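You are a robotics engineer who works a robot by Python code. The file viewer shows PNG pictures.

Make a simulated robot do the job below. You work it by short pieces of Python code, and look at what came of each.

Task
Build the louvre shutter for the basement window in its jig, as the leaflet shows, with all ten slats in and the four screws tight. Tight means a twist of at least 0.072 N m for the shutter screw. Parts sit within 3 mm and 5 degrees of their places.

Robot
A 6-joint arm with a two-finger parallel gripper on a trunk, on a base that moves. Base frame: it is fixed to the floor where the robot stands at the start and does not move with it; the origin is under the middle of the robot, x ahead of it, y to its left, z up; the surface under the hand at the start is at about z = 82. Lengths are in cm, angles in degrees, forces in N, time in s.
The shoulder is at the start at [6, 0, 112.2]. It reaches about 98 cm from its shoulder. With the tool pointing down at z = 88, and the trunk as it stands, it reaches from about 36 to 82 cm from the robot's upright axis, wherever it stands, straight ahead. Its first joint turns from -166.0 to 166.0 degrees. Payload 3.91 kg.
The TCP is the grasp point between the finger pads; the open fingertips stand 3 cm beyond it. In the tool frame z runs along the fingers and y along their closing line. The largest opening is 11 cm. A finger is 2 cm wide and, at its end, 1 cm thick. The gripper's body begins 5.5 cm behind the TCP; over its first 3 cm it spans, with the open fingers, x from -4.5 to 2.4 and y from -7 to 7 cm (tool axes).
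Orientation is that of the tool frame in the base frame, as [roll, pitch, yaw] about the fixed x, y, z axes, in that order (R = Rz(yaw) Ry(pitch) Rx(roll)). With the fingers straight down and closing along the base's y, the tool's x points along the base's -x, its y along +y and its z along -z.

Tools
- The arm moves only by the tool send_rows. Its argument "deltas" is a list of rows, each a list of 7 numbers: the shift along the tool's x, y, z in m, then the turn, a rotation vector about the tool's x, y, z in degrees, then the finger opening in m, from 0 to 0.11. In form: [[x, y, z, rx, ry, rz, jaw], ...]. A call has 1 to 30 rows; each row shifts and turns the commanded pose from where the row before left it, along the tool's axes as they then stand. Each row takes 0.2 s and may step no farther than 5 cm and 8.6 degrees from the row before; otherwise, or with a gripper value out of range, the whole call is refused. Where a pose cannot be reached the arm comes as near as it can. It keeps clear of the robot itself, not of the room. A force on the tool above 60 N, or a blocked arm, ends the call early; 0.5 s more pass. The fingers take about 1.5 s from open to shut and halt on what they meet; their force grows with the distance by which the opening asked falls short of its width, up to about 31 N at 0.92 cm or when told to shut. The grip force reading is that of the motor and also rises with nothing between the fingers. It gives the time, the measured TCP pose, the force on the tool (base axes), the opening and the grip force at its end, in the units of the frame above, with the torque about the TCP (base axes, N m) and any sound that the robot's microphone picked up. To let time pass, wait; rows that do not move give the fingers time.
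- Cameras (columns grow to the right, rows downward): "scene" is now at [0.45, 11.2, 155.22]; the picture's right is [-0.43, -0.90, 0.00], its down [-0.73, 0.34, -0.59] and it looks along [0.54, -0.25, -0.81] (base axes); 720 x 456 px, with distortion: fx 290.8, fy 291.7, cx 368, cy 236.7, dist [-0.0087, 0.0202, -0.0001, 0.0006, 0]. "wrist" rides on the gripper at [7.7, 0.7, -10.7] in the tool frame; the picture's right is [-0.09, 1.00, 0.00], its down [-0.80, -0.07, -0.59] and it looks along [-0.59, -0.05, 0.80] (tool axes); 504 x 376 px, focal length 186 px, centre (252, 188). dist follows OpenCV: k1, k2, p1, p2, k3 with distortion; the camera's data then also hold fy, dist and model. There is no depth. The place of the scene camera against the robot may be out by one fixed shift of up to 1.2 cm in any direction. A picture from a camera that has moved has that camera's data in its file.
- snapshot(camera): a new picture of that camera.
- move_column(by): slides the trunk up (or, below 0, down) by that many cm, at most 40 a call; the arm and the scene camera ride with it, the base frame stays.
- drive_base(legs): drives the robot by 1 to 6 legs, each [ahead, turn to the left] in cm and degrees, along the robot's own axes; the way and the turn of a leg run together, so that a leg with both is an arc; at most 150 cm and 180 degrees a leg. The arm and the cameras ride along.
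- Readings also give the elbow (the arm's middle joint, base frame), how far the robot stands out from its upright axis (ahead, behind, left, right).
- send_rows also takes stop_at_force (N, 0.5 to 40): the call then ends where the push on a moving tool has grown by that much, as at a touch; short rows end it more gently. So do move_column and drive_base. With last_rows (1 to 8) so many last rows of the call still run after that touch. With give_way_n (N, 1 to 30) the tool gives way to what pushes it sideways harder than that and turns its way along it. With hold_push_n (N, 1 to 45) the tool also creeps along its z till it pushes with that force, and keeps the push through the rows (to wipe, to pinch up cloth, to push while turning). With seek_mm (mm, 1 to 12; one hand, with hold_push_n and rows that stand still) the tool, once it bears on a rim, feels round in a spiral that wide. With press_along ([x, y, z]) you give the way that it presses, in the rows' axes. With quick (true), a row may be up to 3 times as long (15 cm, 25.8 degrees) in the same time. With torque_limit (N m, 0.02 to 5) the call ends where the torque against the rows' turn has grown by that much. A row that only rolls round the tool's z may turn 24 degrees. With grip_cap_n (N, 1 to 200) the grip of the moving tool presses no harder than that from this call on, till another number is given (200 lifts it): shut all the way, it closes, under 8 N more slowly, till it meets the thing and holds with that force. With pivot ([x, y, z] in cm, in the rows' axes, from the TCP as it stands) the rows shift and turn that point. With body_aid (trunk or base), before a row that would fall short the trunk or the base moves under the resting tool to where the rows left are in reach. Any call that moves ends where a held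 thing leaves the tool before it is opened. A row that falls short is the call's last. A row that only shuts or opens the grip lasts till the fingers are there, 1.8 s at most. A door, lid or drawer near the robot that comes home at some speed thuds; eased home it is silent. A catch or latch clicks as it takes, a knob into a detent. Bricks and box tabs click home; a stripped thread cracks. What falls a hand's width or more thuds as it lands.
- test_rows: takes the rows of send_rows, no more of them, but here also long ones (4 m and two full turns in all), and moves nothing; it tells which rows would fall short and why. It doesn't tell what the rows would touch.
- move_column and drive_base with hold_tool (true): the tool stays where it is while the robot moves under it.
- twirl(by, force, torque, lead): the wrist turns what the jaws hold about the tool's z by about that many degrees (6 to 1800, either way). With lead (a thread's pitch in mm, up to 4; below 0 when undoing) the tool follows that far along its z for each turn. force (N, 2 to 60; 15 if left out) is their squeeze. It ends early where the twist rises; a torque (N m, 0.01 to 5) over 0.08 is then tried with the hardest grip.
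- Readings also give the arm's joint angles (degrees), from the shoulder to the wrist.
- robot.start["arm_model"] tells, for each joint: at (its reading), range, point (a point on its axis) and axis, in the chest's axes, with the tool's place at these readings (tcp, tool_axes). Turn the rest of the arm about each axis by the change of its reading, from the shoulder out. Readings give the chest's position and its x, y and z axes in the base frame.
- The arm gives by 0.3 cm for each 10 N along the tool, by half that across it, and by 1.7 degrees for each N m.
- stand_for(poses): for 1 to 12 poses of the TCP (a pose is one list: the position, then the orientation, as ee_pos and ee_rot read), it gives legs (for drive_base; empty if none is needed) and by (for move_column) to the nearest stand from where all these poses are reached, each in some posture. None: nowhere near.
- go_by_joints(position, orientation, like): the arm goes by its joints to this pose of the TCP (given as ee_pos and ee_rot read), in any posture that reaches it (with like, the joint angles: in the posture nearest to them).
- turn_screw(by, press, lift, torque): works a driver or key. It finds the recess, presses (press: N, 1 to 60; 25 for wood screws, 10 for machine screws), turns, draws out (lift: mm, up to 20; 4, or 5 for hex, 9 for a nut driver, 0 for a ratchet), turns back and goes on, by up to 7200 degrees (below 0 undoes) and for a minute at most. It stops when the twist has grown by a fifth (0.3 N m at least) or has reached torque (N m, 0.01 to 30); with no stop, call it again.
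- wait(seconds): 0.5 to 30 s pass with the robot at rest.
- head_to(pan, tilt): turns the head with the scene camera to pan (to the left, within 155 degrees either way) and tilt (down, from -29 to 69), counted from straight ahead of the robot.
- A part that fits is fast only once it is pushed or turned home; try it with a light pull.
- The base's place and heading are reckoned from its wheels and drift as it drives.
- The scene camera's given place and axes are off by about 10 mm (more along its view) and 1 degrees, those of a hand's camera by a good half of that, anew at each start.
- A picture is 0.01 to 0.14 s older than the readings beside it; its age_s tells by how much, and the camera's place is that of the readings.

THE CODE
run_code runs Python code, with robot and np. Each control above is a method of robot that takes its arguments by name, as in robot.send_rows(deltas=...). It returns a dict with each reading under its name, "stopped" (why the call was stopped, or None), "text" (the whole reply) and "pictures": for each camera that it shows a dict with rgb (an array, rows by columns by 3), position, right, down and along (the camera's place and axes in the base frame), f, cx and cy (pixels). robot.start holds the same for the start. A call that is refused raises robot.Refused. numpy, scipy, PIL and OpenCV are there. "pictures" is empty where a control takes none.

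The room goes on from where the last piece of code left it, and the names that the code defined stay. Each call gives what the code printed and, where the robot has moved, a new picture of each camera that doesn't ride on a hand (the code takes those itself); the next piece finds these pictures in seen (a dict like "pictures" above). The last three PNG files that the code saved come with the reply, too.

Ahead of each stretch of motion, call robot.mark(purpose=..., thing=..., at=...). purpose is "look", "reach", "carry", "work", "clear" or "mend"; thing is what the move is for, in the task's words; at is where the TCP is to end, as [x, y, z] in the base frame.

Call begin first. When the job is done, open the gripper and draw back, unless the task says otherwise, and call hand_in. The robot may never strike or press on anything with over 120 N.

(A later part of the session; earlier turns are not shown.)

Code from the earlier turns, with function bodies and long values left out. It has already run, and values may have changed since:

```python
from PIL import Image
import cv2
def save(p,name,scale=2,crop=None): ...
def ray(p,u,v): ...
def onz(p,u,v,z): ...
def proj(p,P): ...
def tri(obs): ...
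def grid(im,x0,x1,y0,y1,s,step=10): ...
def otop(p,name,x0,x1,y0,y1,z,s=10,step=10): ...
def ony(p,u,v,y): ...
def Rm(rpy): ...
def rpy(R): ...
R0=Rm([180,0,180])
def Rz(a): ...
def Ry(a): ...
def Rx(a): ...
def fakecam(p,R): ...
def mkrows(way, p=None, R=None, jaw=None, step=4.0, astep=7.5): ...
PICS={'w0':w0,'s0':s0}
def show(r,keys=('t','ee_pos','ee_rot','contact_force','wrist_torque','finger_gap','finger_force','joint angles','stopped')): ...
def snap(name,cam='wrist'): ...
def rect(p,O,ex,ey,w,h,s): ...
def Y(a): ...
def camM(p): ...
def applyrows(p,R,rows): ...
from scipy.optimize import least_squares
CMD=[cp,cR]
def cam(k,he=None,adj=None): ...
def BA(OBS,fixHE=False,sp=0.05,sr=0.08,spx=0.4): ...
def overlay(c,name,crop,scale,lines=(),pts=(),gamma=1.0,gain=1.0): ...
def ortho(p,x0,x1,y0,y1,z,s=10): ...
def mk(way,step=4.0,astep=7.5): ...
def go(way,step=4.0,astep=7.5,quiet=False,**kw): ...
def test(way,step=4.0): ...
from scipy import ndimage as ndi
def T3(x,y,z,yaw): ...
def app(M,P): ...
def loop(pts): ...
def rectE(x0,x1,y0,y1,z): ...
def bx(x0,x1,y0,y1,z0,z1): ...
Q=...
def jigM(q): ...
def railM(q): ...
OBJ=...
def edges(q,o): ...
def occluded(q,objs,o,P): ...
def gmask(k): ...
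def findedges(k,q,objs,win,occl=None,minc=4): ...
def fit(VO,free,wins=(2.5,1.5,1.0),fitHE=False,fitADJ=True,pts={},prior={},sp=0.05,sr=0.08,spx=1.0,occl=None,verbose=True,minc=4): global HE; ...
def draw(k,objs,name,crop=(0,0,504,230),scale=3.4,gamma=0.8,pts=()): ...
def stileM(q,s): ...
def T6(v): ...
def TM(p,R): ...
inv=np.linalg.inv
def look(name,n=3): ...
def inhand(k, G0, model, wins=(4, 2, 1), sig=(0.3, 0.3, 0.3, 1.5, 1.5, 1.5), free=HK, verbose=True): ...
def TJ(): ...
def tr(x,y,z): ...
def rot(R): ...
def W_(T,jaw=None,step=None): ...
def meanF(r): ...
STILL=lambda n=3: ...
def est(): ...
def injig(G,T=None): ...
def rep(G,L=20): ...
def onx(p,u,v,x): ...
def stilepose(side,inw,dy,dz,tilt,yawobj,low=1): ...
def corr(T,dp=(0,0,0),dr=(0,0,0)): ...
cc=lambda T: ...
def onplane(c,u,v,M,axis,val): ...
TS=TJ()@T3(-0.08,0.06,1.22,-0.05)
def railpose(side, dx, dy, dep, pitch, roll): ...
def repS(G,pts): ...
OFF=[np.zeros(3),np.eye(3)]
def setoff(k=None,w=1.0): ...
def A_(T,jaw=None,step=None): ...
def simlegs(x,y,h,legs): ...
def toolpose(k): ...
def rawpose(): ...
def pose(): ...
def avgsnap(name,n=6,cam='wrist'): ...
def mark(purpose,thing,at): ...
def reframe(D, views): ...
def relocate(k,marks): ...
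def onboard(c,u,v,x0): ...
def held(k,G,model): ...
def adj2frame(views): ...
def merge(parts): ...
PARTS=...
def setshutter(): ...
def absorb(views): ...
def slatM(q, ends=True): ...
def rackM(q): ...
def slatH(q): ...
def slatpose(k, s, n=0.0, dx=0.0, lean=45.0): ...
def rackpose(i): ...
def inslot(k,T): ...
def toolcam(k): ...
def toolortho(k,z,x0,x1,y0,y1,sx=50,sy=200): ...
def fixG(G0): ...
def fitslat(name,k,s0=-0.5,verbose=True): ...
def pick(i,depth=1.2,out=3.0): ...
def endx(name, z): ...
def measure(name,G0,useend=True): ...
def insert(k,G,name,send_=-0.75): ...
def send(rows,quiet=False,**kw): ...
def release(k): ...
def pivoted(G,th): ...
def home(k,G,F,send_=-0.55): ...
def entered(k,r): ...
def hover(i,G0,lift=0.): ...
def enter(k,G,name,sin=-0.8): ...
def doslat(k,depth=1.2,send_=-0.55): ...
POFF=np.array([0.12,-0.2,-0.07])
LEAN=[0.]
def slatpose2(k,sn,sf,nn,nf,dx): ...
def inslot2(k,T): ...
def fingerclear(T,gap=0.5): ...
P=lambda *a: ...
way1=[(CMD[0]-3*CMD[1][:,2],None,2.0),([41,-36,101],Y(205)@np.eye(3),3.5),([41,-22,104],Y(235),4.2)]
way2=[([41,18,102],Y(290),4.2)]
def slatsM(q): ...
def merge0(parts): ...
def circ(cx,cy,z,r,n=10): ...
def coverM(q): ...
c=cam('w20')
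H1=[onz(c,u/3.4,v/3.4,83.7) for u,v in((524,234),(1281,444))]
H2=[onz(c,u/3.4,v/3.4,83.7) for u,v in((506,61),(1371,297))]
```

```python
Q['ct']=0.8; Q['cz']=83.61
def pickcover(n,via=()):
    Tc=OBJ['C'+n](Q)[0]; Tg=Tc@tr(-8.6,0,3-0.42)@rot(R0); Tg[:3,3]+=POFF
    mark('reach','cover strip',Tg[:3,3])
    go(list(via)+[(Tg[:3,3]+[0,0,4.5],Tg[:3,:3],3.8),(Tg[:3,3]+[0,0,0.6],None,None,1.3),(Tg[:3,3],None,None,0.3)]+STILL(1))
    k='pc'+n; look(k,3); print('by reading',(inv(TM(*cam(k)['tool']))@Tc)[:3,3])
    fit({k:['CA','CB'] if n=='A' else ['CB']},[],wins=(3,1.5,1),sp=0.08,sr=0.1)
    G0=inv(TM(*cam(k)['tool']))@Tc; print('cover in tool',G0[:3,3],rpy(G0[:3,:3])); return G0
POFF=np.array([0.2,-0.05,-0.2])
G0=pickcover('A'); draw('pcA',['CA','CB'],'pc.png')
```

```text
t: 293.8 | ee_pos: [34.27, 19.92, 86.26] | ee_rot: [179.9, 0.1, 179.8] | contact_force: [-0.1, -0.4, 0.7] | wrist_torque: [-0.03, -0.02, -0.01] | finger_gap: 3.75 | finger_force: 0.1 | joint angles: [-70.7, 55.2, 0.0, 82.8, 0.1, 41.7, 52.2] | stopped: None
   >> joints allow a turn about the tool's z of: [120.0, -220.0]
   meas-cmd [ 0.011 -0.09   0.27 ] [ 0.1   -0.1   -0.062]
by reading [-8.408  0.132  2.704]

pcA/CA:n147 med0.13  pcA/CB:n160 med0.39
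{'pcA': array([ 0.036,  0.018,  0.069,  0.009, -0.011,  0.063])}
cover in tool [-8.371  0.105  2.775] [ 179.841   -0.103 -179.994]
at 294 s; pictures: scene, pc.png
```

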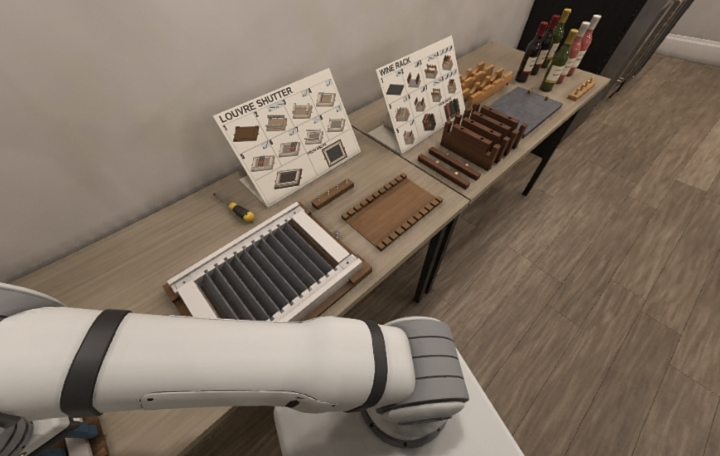

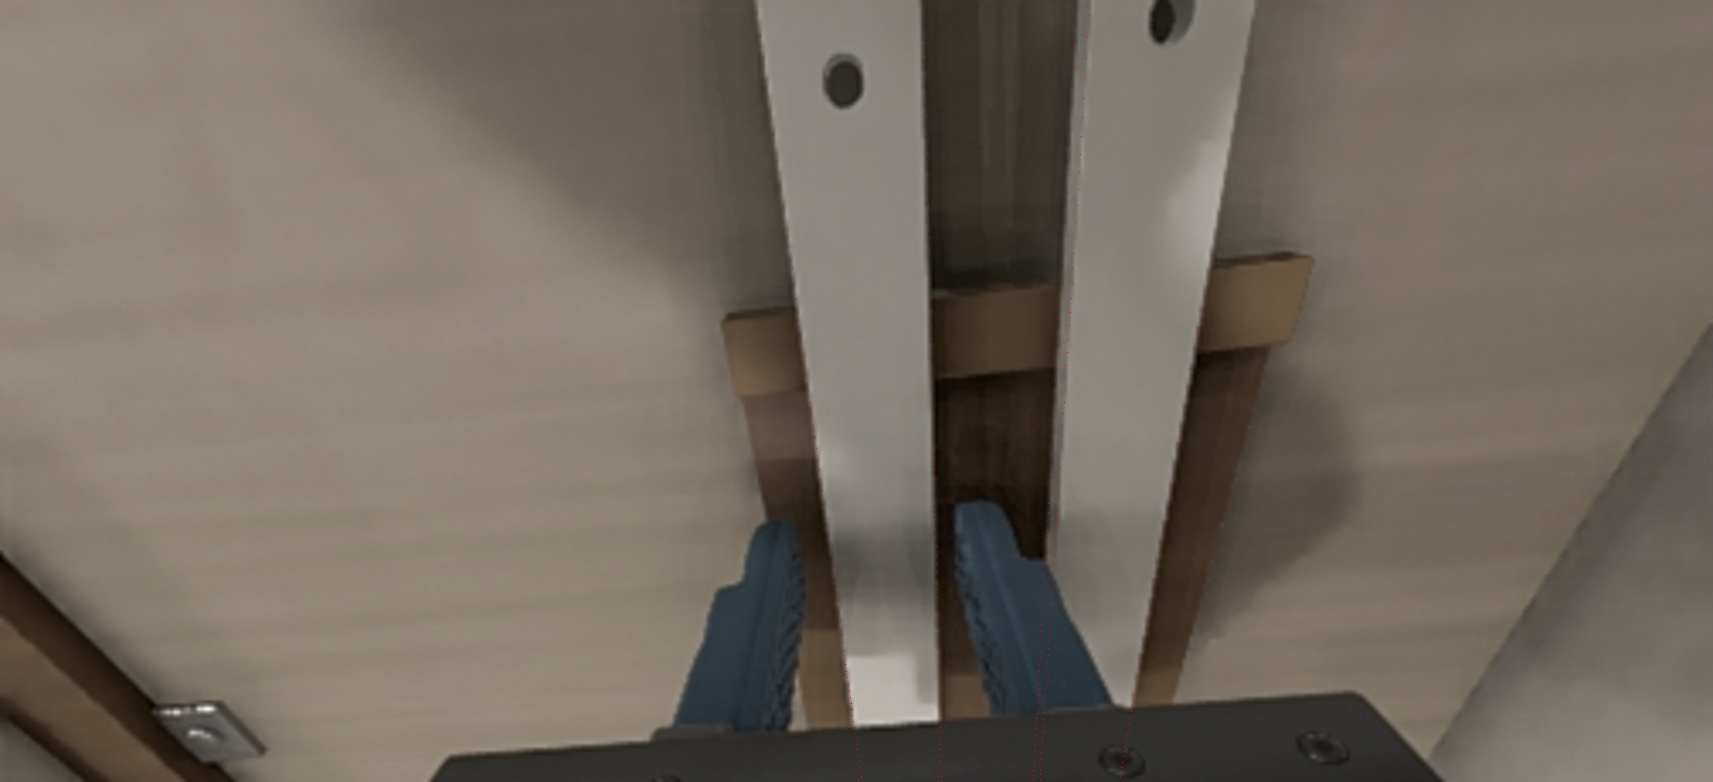

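```python
import inspect
import dis
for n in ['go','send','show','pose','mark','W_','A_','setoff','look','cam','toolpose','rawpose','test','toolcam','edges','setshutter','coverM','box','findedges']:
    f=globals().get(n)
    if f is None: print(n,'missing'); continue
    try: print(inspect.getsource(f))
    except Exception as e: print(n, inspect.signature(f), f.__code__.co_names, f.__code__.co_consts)
print(list(PARTS) if isinstance(PARTS,dict) else len(PARTS)); print(list(OBJ)); print(list(PICS))
draw('pcA',['CA','CB'],'d1.png',crop=(0,0,504,376),scale=2.5)
```

```text
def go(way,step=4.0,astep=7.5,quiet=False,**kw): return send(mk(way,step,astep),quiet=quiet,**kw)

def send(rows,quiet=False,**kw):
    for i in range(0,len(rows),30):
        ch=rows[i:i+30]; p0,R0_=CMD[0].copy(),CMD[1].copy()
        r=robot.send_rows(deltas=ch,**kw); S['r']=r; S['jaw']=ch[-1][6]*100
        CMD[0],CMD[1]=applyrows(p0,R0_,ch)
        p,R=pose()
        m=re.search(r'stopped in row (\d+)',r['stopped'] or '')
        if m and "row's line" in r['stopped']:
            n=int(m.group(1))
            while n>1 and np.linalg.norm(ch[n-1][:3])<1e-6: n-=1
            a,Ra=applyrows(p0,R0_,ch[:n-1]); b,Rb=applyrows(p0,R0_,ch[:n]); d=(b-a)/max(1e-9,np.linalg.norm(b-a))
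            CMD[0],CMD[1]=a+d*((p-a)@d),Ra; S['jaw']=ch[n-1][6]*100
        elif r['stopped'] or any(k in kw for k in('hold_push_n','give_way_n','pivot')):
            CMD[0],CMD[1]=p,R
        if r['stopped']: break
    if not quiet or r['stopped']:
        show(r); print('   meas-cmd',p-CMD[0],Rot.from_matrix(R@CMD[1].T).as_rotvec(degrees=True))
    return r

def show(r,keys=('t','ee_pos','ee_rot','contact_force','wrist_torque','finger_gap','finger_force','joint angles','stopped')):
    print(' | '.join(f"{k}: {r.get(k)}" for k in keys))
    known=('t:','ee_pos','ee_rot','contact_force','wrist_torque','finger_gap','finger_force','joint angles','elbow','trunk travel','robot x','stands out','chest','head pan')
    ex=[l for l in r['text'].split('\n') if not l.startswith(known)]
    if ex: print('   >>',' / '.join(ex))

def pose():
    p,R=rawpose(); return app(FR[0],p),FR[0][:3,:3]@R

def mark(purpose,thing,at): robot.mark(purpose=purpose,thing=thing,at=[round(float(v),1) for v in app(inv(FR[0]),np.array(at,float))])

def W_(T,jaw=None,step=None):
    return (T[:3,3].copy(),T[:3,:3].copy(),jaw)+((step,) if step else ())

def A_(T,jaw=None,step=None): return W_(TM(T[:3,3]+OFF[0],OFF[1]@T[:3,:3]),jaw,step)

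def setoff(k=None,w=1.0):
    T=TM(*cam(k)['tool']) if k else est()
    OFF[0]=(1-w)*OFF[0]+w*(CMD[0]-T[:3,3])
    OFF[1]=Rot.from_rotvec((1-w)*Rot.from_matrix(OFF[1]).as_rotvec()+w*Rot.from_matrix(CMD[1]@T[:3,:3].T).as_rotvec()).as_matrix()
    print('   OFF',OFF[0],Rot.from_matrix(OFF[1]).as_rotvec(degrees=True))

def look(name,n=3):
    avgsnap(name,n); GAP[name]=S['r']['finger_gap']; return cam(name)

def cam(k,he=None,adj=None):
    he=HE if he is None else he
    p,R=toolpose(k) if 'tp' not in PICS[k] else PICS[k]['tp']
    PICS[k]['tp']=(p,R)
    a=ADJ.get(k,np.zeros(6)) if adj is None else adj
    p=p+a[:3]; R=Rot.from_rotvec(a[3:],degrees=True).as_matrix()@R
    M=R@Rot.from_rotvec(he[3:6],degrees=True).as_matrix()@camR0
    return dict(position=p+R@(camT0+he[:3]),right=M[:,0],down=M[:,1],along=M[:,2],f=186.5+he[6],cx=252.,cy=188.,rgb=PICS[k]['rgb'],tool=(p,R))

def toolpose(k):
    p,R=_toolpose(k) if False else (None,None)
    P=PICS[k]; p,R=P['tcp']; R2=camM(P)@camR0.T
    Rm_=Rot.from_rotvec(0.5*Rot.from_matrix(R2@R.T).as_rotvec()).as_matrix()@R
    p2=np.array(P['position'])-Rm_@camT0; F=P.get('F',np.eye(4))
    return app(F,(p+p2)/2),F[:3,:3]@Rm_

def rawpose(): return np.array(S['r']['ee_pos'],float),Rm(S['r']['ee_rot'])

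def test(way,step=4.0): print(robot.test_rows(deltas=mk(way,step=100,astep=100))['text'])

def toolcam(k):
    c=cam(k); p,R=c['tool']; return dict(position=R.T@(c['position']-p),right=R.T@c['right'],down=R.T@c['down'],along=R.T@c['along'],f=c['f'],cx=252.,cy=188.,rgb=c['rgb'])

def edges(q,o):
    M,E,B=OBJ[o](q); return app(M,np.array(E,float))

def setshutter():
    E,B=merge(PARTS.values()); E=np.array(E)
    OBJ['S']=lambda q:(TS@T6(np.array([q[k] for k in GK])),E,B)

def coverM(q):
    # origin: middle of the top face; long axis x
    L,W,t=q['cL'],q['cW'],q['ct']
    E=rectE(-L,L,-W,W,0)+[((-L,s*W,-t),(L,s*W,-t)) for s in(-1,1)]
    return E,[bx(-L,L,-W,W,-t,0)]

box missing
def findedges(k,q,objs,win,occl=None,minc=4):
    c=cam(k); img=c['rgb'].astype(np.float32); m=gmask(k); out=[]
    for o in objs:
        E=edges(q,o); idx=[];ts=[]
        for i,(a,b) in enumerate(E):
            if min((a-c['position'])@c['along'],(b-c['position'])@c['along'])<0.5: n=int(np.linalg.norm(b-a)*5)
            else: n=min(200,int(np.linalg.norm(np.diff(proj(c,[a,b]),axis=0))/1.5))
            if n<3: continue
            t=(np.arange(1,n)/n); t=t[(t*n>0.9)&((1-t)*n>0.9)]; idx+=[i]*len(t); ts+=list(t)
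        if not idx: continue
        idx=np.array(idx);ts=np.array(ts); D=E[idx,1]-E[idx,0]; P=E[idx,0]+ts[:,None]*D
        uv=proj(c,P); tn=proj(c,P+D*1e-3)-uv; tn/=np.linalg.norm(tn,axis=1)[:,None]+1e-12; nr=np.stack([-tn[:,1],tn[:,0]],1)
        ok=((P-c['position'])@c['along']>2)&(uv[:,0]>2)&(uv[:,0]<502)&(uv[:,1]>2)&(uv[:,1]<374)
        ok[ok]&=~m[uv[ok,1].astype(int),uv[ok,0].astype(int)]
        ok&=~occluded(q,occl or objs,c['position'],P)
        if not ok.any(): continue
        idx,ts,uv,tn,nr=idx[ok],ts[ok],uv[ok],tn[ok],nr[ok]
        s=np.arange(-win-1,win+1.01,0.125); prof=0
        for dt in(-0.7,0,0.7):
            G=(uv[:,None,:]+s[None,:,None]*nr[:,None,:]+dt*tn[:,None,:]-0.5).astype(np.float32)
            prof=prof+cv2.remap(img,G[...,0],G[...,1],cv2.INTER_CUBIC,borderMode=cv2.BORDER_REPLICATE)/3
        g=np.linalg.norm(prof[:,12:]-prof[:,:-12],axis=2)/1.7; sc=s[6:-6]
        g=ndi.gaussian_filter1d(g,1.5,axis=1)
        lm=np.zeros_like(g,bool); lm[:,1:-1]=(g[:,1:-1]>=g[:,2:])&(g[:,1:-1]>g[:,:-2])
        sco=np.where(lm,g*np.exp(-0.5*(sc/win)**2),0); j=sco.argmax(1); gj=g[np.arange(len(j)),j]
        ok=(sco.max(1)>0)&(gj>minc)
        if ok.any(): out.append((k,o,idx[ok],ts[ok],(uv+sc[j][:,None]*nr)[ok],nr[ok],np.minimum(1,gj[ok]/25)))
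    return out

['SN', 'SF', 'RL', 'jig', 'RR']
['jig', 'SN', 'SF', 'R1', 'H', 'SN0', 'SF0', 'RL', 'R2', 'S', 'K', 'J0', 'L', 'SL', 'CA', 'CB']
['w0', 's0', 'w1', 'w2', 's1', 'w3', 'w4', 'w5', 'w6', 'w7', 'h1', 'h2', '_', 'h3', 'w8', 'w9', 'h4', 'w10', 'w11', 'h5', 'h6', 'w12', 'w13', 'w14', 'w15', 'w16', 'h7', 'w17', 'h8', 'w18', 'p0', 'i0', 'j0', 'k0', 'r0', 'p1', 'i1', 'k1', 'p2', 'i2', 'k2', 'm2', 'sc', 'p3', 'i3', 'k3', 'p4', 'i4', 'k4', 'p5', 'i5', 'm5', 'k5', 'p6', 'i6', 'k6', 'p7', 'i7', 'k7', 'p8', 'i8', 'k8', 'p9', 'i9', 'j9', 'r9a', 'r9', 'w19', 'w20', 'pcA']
at 294 s; pictures: d1.png
```

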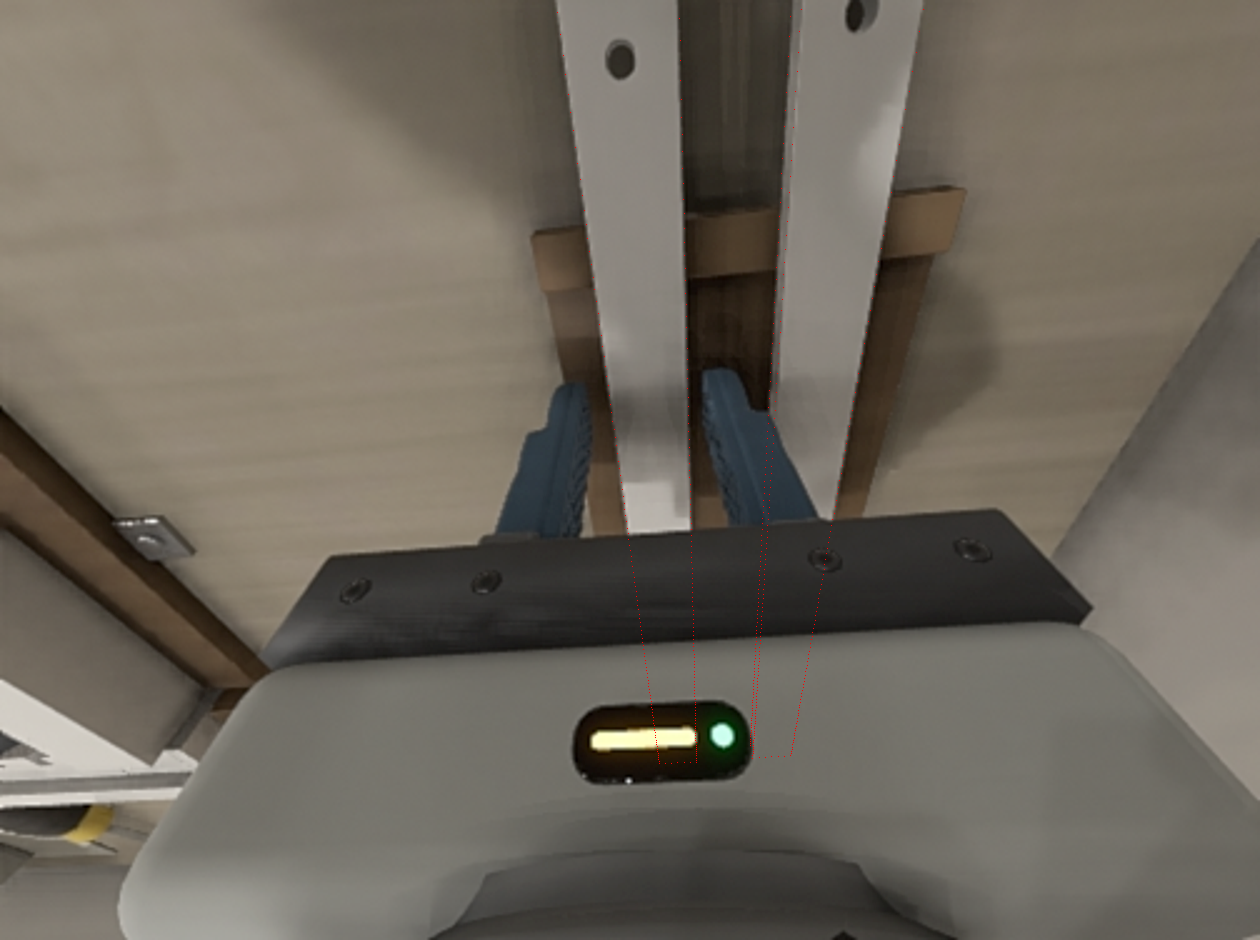

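```python
p=avgsnap('sc2',4,'scene'); save(p,'a1.png',2)
draw('w19',['S'],'d2.png',crop=(0,0,504,260),scale=3.0)
save(PICS['w20'],'a3.png',3,crop=(0,0,504,260))
print(TS, {k:Q[k] for k in ['cL','cW','ct']})
```

```text
[[  1.     -0.004   0.     40.587]
 [  0.004   1.      0.    -25.835]
 [  0.      0.      1.     83.22 ]
 [  0.      0.      0.      1.   ]] {'cL': np.float64(20.02210429674612), 'cW': np.float64(1.2898726077358371), 'ct': 0.8}
at 294 s; pictures: a1.png, d2.png, a3.png
```

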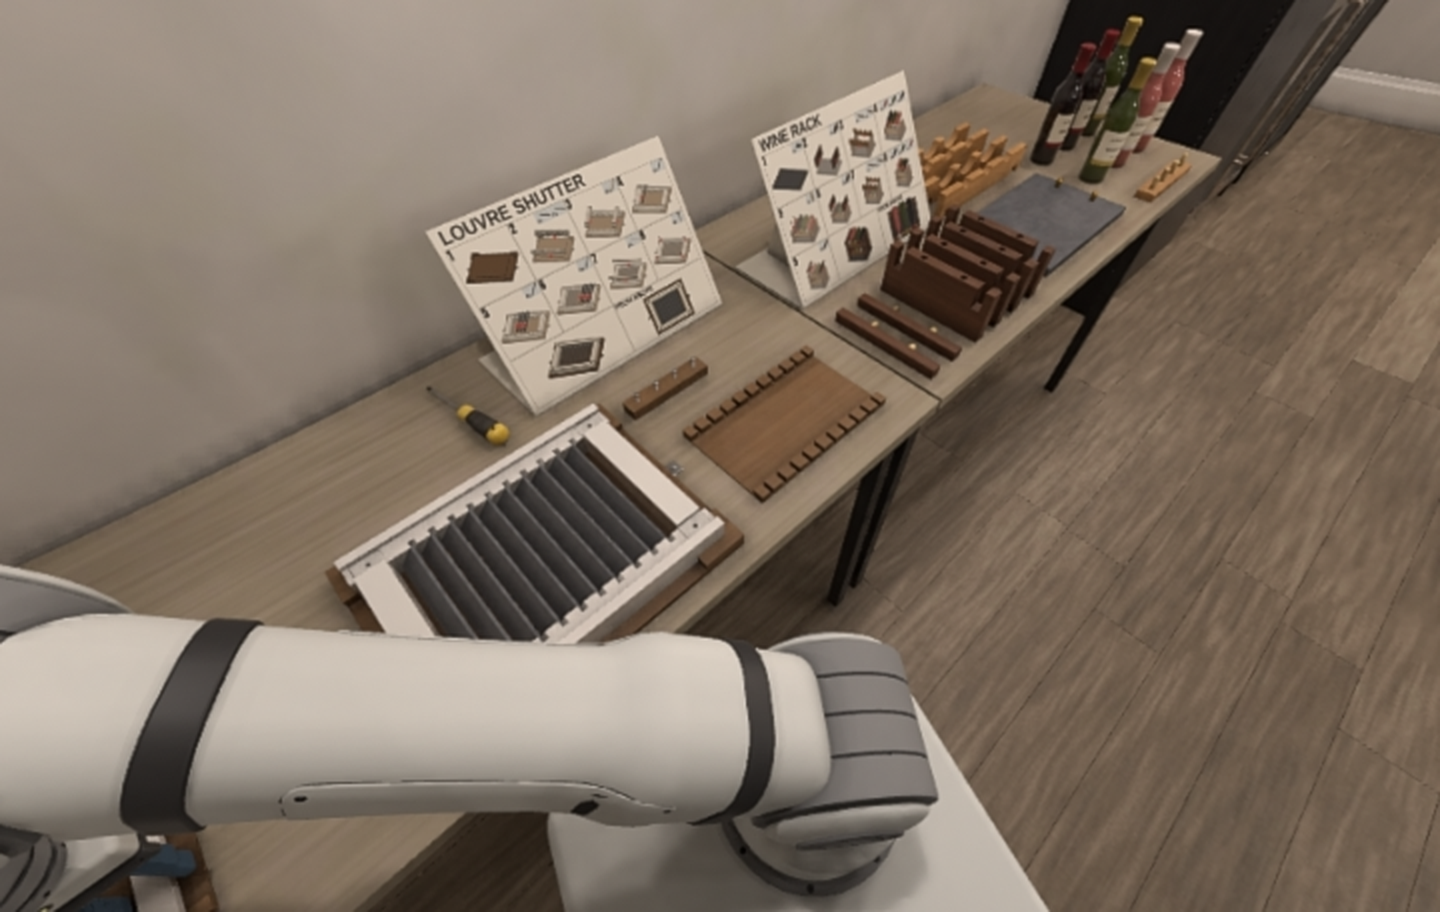

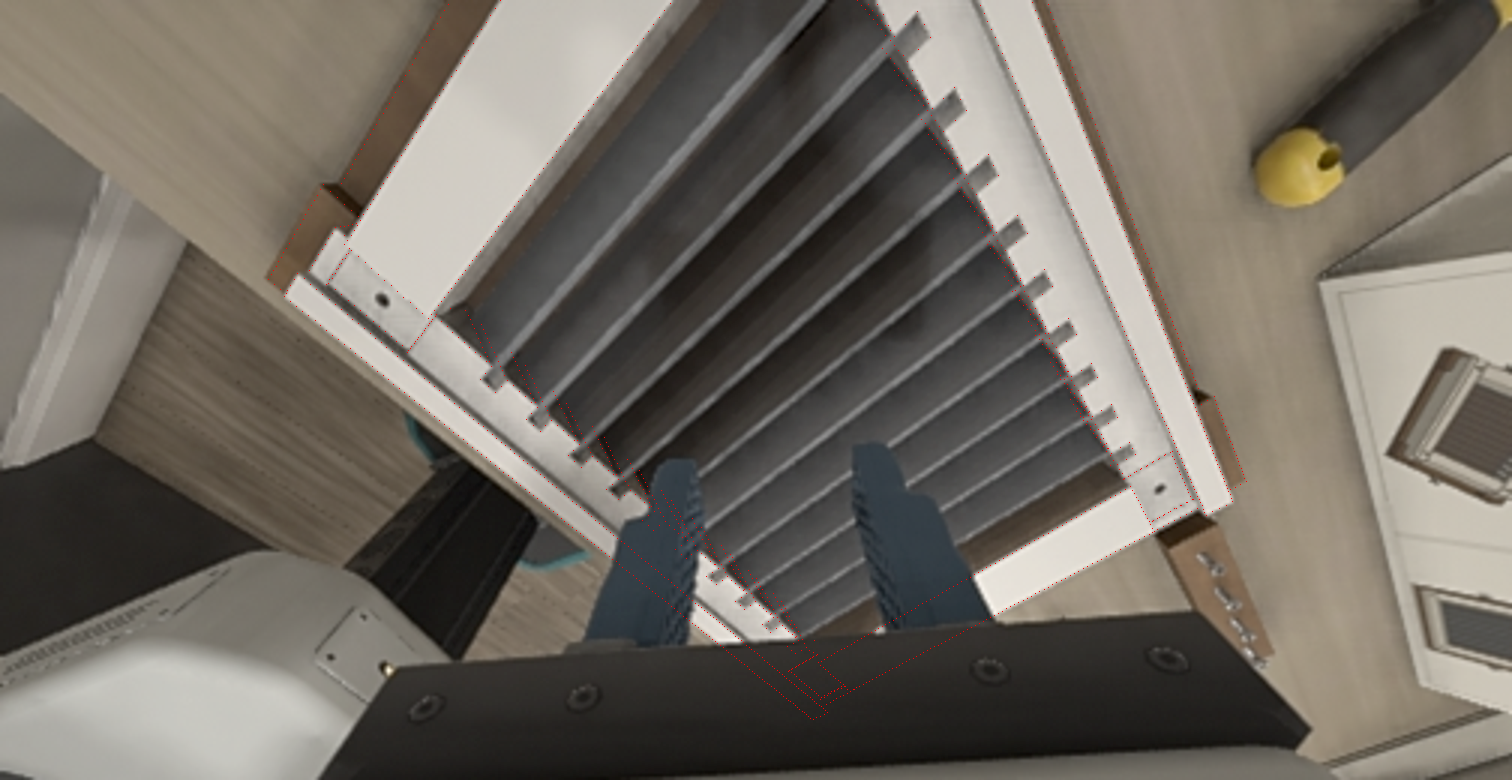

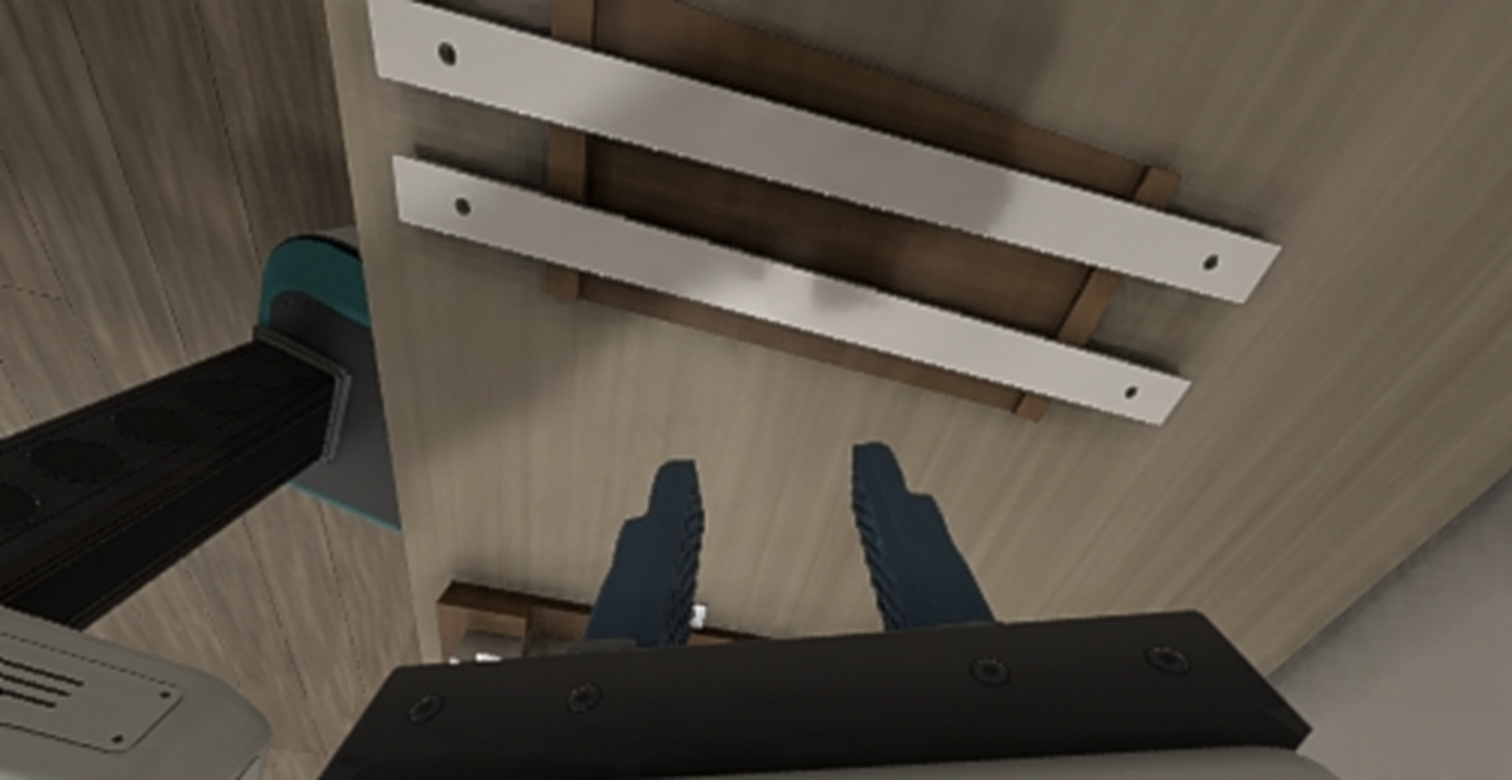

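```python
tgt=CMD[0]+np.array([0,0.08,-0.17])
mark('reach','cover strip',tgt+[0,0,0.3])
go([(tgt,None,3.2)]+[(None,None,0)]+STILL(1),grip_cap_n=200)
look('gcA',3)
Tc=OBJ['CA'](Q)[0]
print('by reading',(inv(TM(*cam('gcA')['tool']))@Tc)[:3,3])
fit({'gcA':['CB']},[],wins=(3,1.5,1),sp=0.08,sr=0.1)
G=inv(TM(*cam('gcA')['tool']))@Tc; print(G[:3,3],rpy(G[:3,:3]))
draw('gcA',['CA','CB'],'d1.png',crop=(150,0,400,230),scale=5)
```

```text
t: 295.1 | ee_pos: [34.19, 20.07, 86.24] | ee_rot: [179.9, 0.0, 179.8] | contact_force: [-0.4, 0.3, 0.4] | wrist_torque: [0.01, 0.02, 0.0] | finger_gap: 2.42 | finger_force: 30.7 | joint angles: [-70.7, 55.5, 0.0, 82.5, 0.2, 41.8, 52.2] | stopped: None
   >> mean force: [0.27, -0.04, 0.26] / joints allow a turn about the tool's z of: [120.0, -220.0]
   meas-cmd [-0.07  -0.021  0.42 ] [ 0.1    0.    -0.062]
by reading [-8.455 -0.033  2.612]

gcA/CB:n170 med0.13
{'gcA': array([ 0.003, -0.07 ,  0.163,  0.028,  0.005,  0.053])}
[-8.452  0.028  2.775] [179.858  -0.009 179.951]
at 295 s; pictures: scene, d1.png
```

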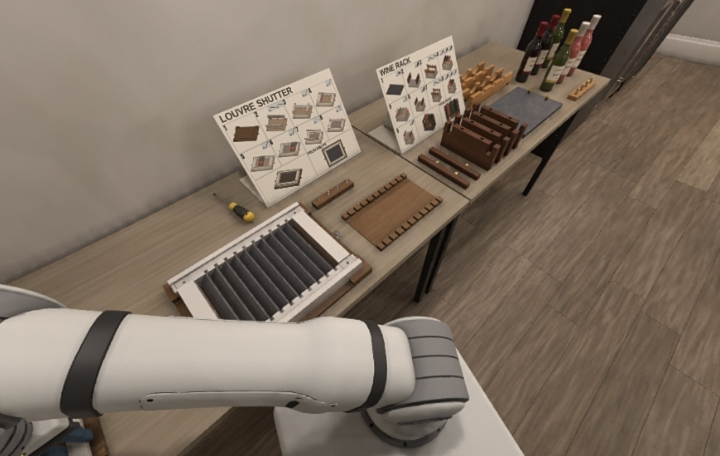

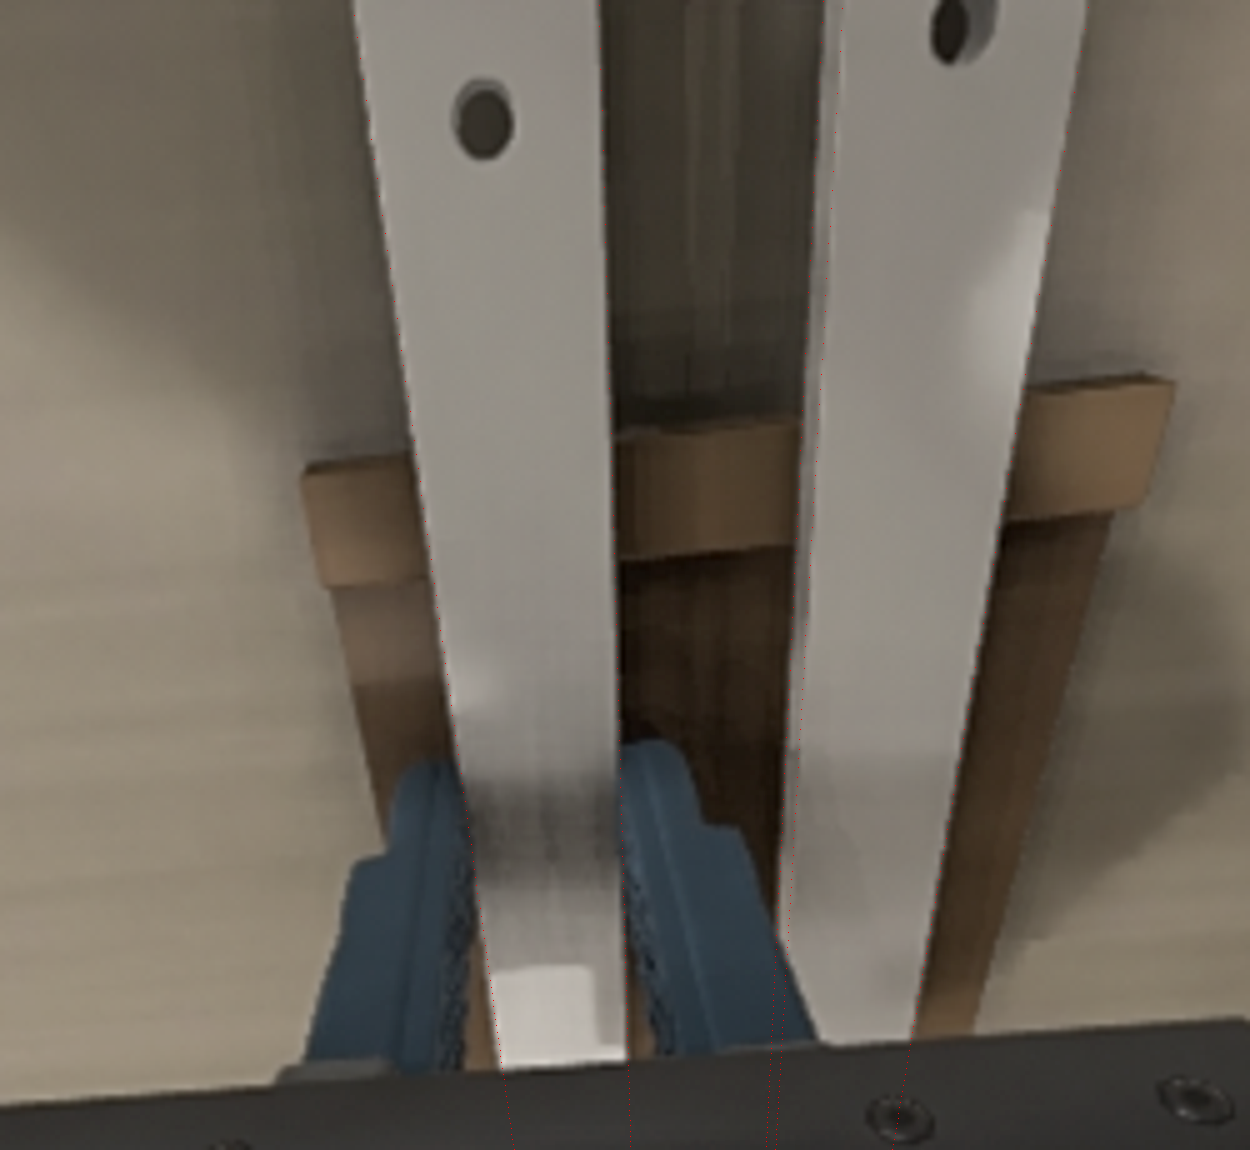

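```python
GA=G.copy(); GA[1,3]=0
mark('carry','cover strip',app(TS,[12.3,8.6,7.0]))
r=go([(CMD[0]+[0,0,2.2],None,None,0.8)]+STILL(2))
look('icA',3)
a=PICS['gcA']['rgb'].astype(float); b=PICS['icA']['rgb'].astype(float)
held('icA',GA,coverM)
draw('icA',['H'],'d1.png',crop=(150,0,400,230),scale=5)
```

```text
t: 296.1 | ee_pos: [34.29, 20.18, 88.46] | ee_rot: [179.9, 0.0, 179.8] | contact_force: [0.8, -0.5, 0.2] | wrist_torque: [0.04, 0.0, 0.0] | finger_gap: 2.42 | finger_force: 31.0 | joint angles: [-70.8, 53.3, 0.0, 82.8, 0.2, 43.7, 52.3] | stopped: None
   >> mean force: [0.04, 0.0, 0.19] / joints allow a turn about the tool's z of: [120.0, -220.0]
   meas-cmd [0.029 0.09  0.44 ] [ 0.1    0.    -0.062]
at 296 s; pictures: scene, d1.png
```

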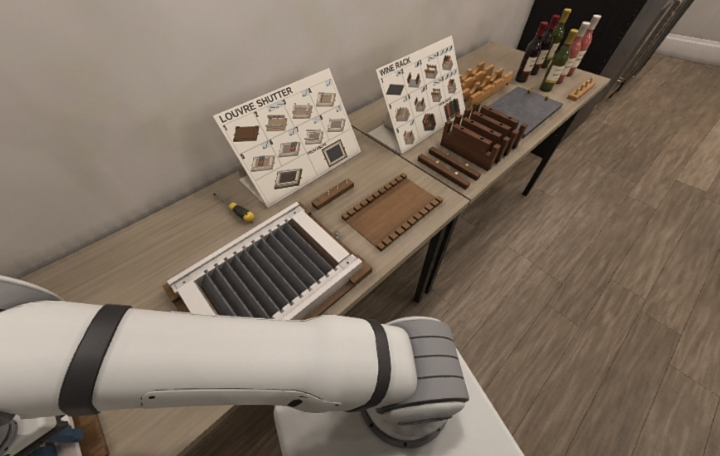

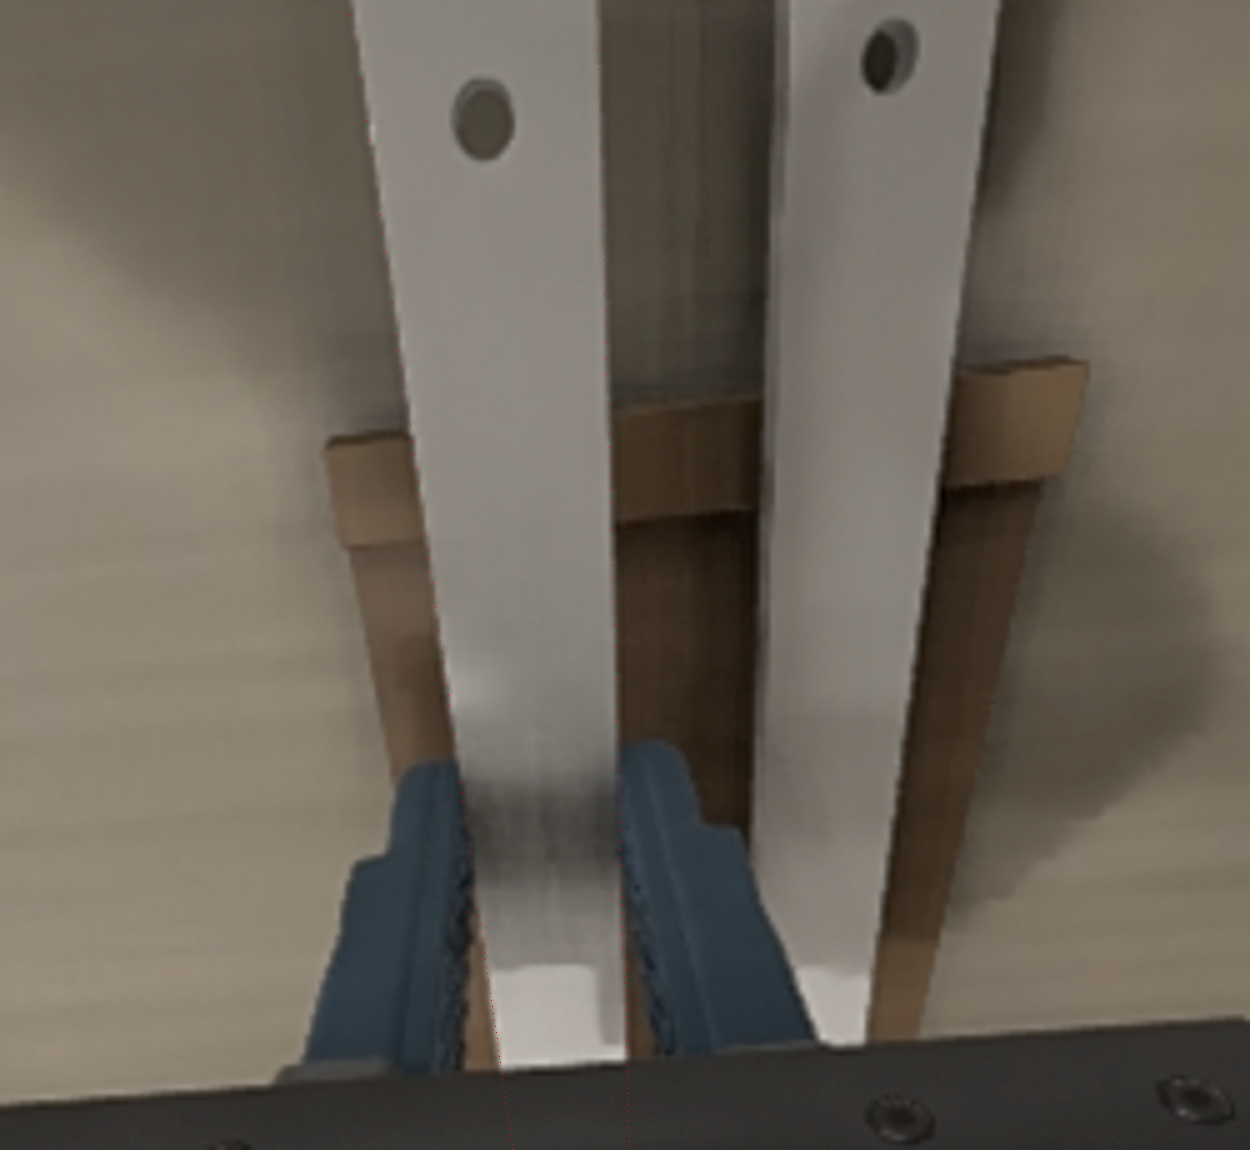

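```python
def holefit(c,z,guess,r=0.275,onplanef=None,n=48,win=2.0,arc=None,verbose=True):
    # fits a circle's rim on the plane z (of c's frame); returns centre, radius
    img=c['rgb'].astype(np.float32).mean(2); ctr=np.array(guess,float)
    for it in range(4):
        a=np.arange(n)*2*np.pi/n
        if arc is not None: a=np.radians(np.linspace(arc[0],arc[1],n))
        rs=np.linspace(r-0.13,r+0.13,53); P=[]
        for t in a:
            X=np.c_[ctr[0]+rs*np.cos(t),ctr[1]+rs*np.sin(t),np.full(len(rs),z)]
            uv=(proj(c,X)-0.5).astype(np.float32)
            v=cv2.remap(img,uv[None,:,0],uv[None,:,1],cv2.INTER_CUBIC)[0]
            g=ndi.gaussian_filter1d(v,3,order=1); j=np.argmax(g); P.append((*X[j,:2],g[j]))
        P=np.array(P)
        s=least_squares(lambda x:(np.hypot(P[:,0]-x[0],P[:,1]-x[1])-x[2]),[*ctr,r],loss='soft_l1',f_scale=0.01)
        ctr=s.x[:2]
    if verbose: print('hole',ctr.round(3),'r',s.x[2].round(3),'res',np.median(np.abs(s.fun)).round(3))
    return ctr,s.x[2],P
tc=toolcam('icA')
for z in (2.61,2.7,2.775):
    g=onz(tc,150+484/5,119/5,z); print(z,g); holefit(tc,z,g[:2])
GA=TM(np.array([-8.45,0,2.73]),Rm([180,0,180]))
TCf=TS@tr(12.3,0,4.02)@rot(Rz(-90))
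Th=TS@tr(0.15,0,1.75)@inv(TS)@TCf@inv(GA)
print(Th[:3,3],rpy(Th[:3,:3]))
OFF[0]=np.array([0.05,0,-0.3]); OFF[1]=np.eye(3)
way=[(CMD[0]+[1.5,-3,4.5],Y(-5),None,3),(Th[:3,3]+[0,1.5,1.2],Th[:3,:3],None,3),A_(Th,None,0.6)]+STILL(2)
test(way)
```

```text
2.61 [ 8.764 -0.005  2.61 ]
hole [ 8.757 -0.014] r 0.345 res 0.005
2.7 [ 8.771 -0.006  2.7  ]
hole [ 8.765 -0.014] r 0.347 res 0.003
2.775 [ 8.777 -0.006  2.775]
hole [ 8.771 -0.015] r 0.349 res 0.004
[ 53.002 -17.334  91.72 ] [180.      0.     90.236]
every row is in reach
at 296 s; pictures: scene
```

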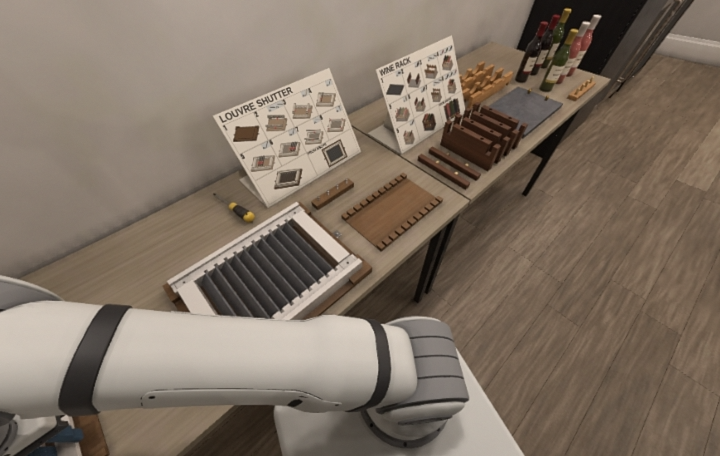

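```python
GA=TM(np.array([-8.43,-0.01,2.73]),Rm([180,0,180]))
CW=1.29
def coverpose(s,roll,dx,dz,dy=0,yaw=0,pitch=0):
    # s=+1 far stile, -1 near; pivot: inner side face 0.3 above the bottom edge, put at (s*(10.95+dx), z=4.02+dz)
    P=tr(s*(10.95+dx),dy,4.02+dz)@rot(Rz(yaw))@rot(Rx(pitch))@rot(Ry(-s*roll))@tr(s*CW,0,0.5)@rot(Rz(-90))
    return TS@P
Th=coverpose(1,15,0.25,1.1)@inv(GA); print(Th[:3,3],rpy(Th[:3,:3]))
mark('carry','cover strip',(coverpose(1,0,0.05,-0.2)@inv(GA))[:3,3])
way=[(CMD[0]+[1.5,-3,4.5],Y(-5),None,3),(Th[:3,3]+OFF[0]+[0,1.2,1.2],Th[:3,:3],None,3),A_(Th,None,0.5)]+STILL(2)
r=go(way,astep=6)
look('hcA',4); held('hcA',GA,coverM)
fit({'hcA':['S']},[],wins=(3,1.5,1),sp=0.15,sr=0.15,occl=['H'])
draw('hcA',['S','H'],'d1.png',crop=(60,0,460,240),scale=3.6)
p=avgsnap('scA',6,'scene'); save(p,'a1.png',5,crop=(140,170,400,350))
```

```text
[ 52.172 -17.358  91.796] [165.      0.     90.236]
t: 300.8 | ee_pos: [51.15, -17.54, 91.77] | ee_rot: [164.9, -0.1, 89.7] | contact_force: [0.7, -0.3, 0.2] | wrist_torque: [0.04, 0.03, 0.01] | finger_gap: 2.42 | finger_force: 30.9 | joint angles: [-32.0, 39.4, 0.0, 108.0, -11.3, 18.2, 114.0] | stopped: None
   >> mean force: [-0.18, 0.15, -0.45] / joints allow a turn about the tool's z of: [60.0, -280.0]
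   meas-cmd [-0.041 -0.015  0.274] [ 0.1   -0.1   -0.133]

hcA/S:n709 med0.14
{'hcA': array([-0.123,  0.081,  0.15 , -0.063, -0.273, -0.059])}
at 301 s; pictures: scene, d1.png, a1.png
```

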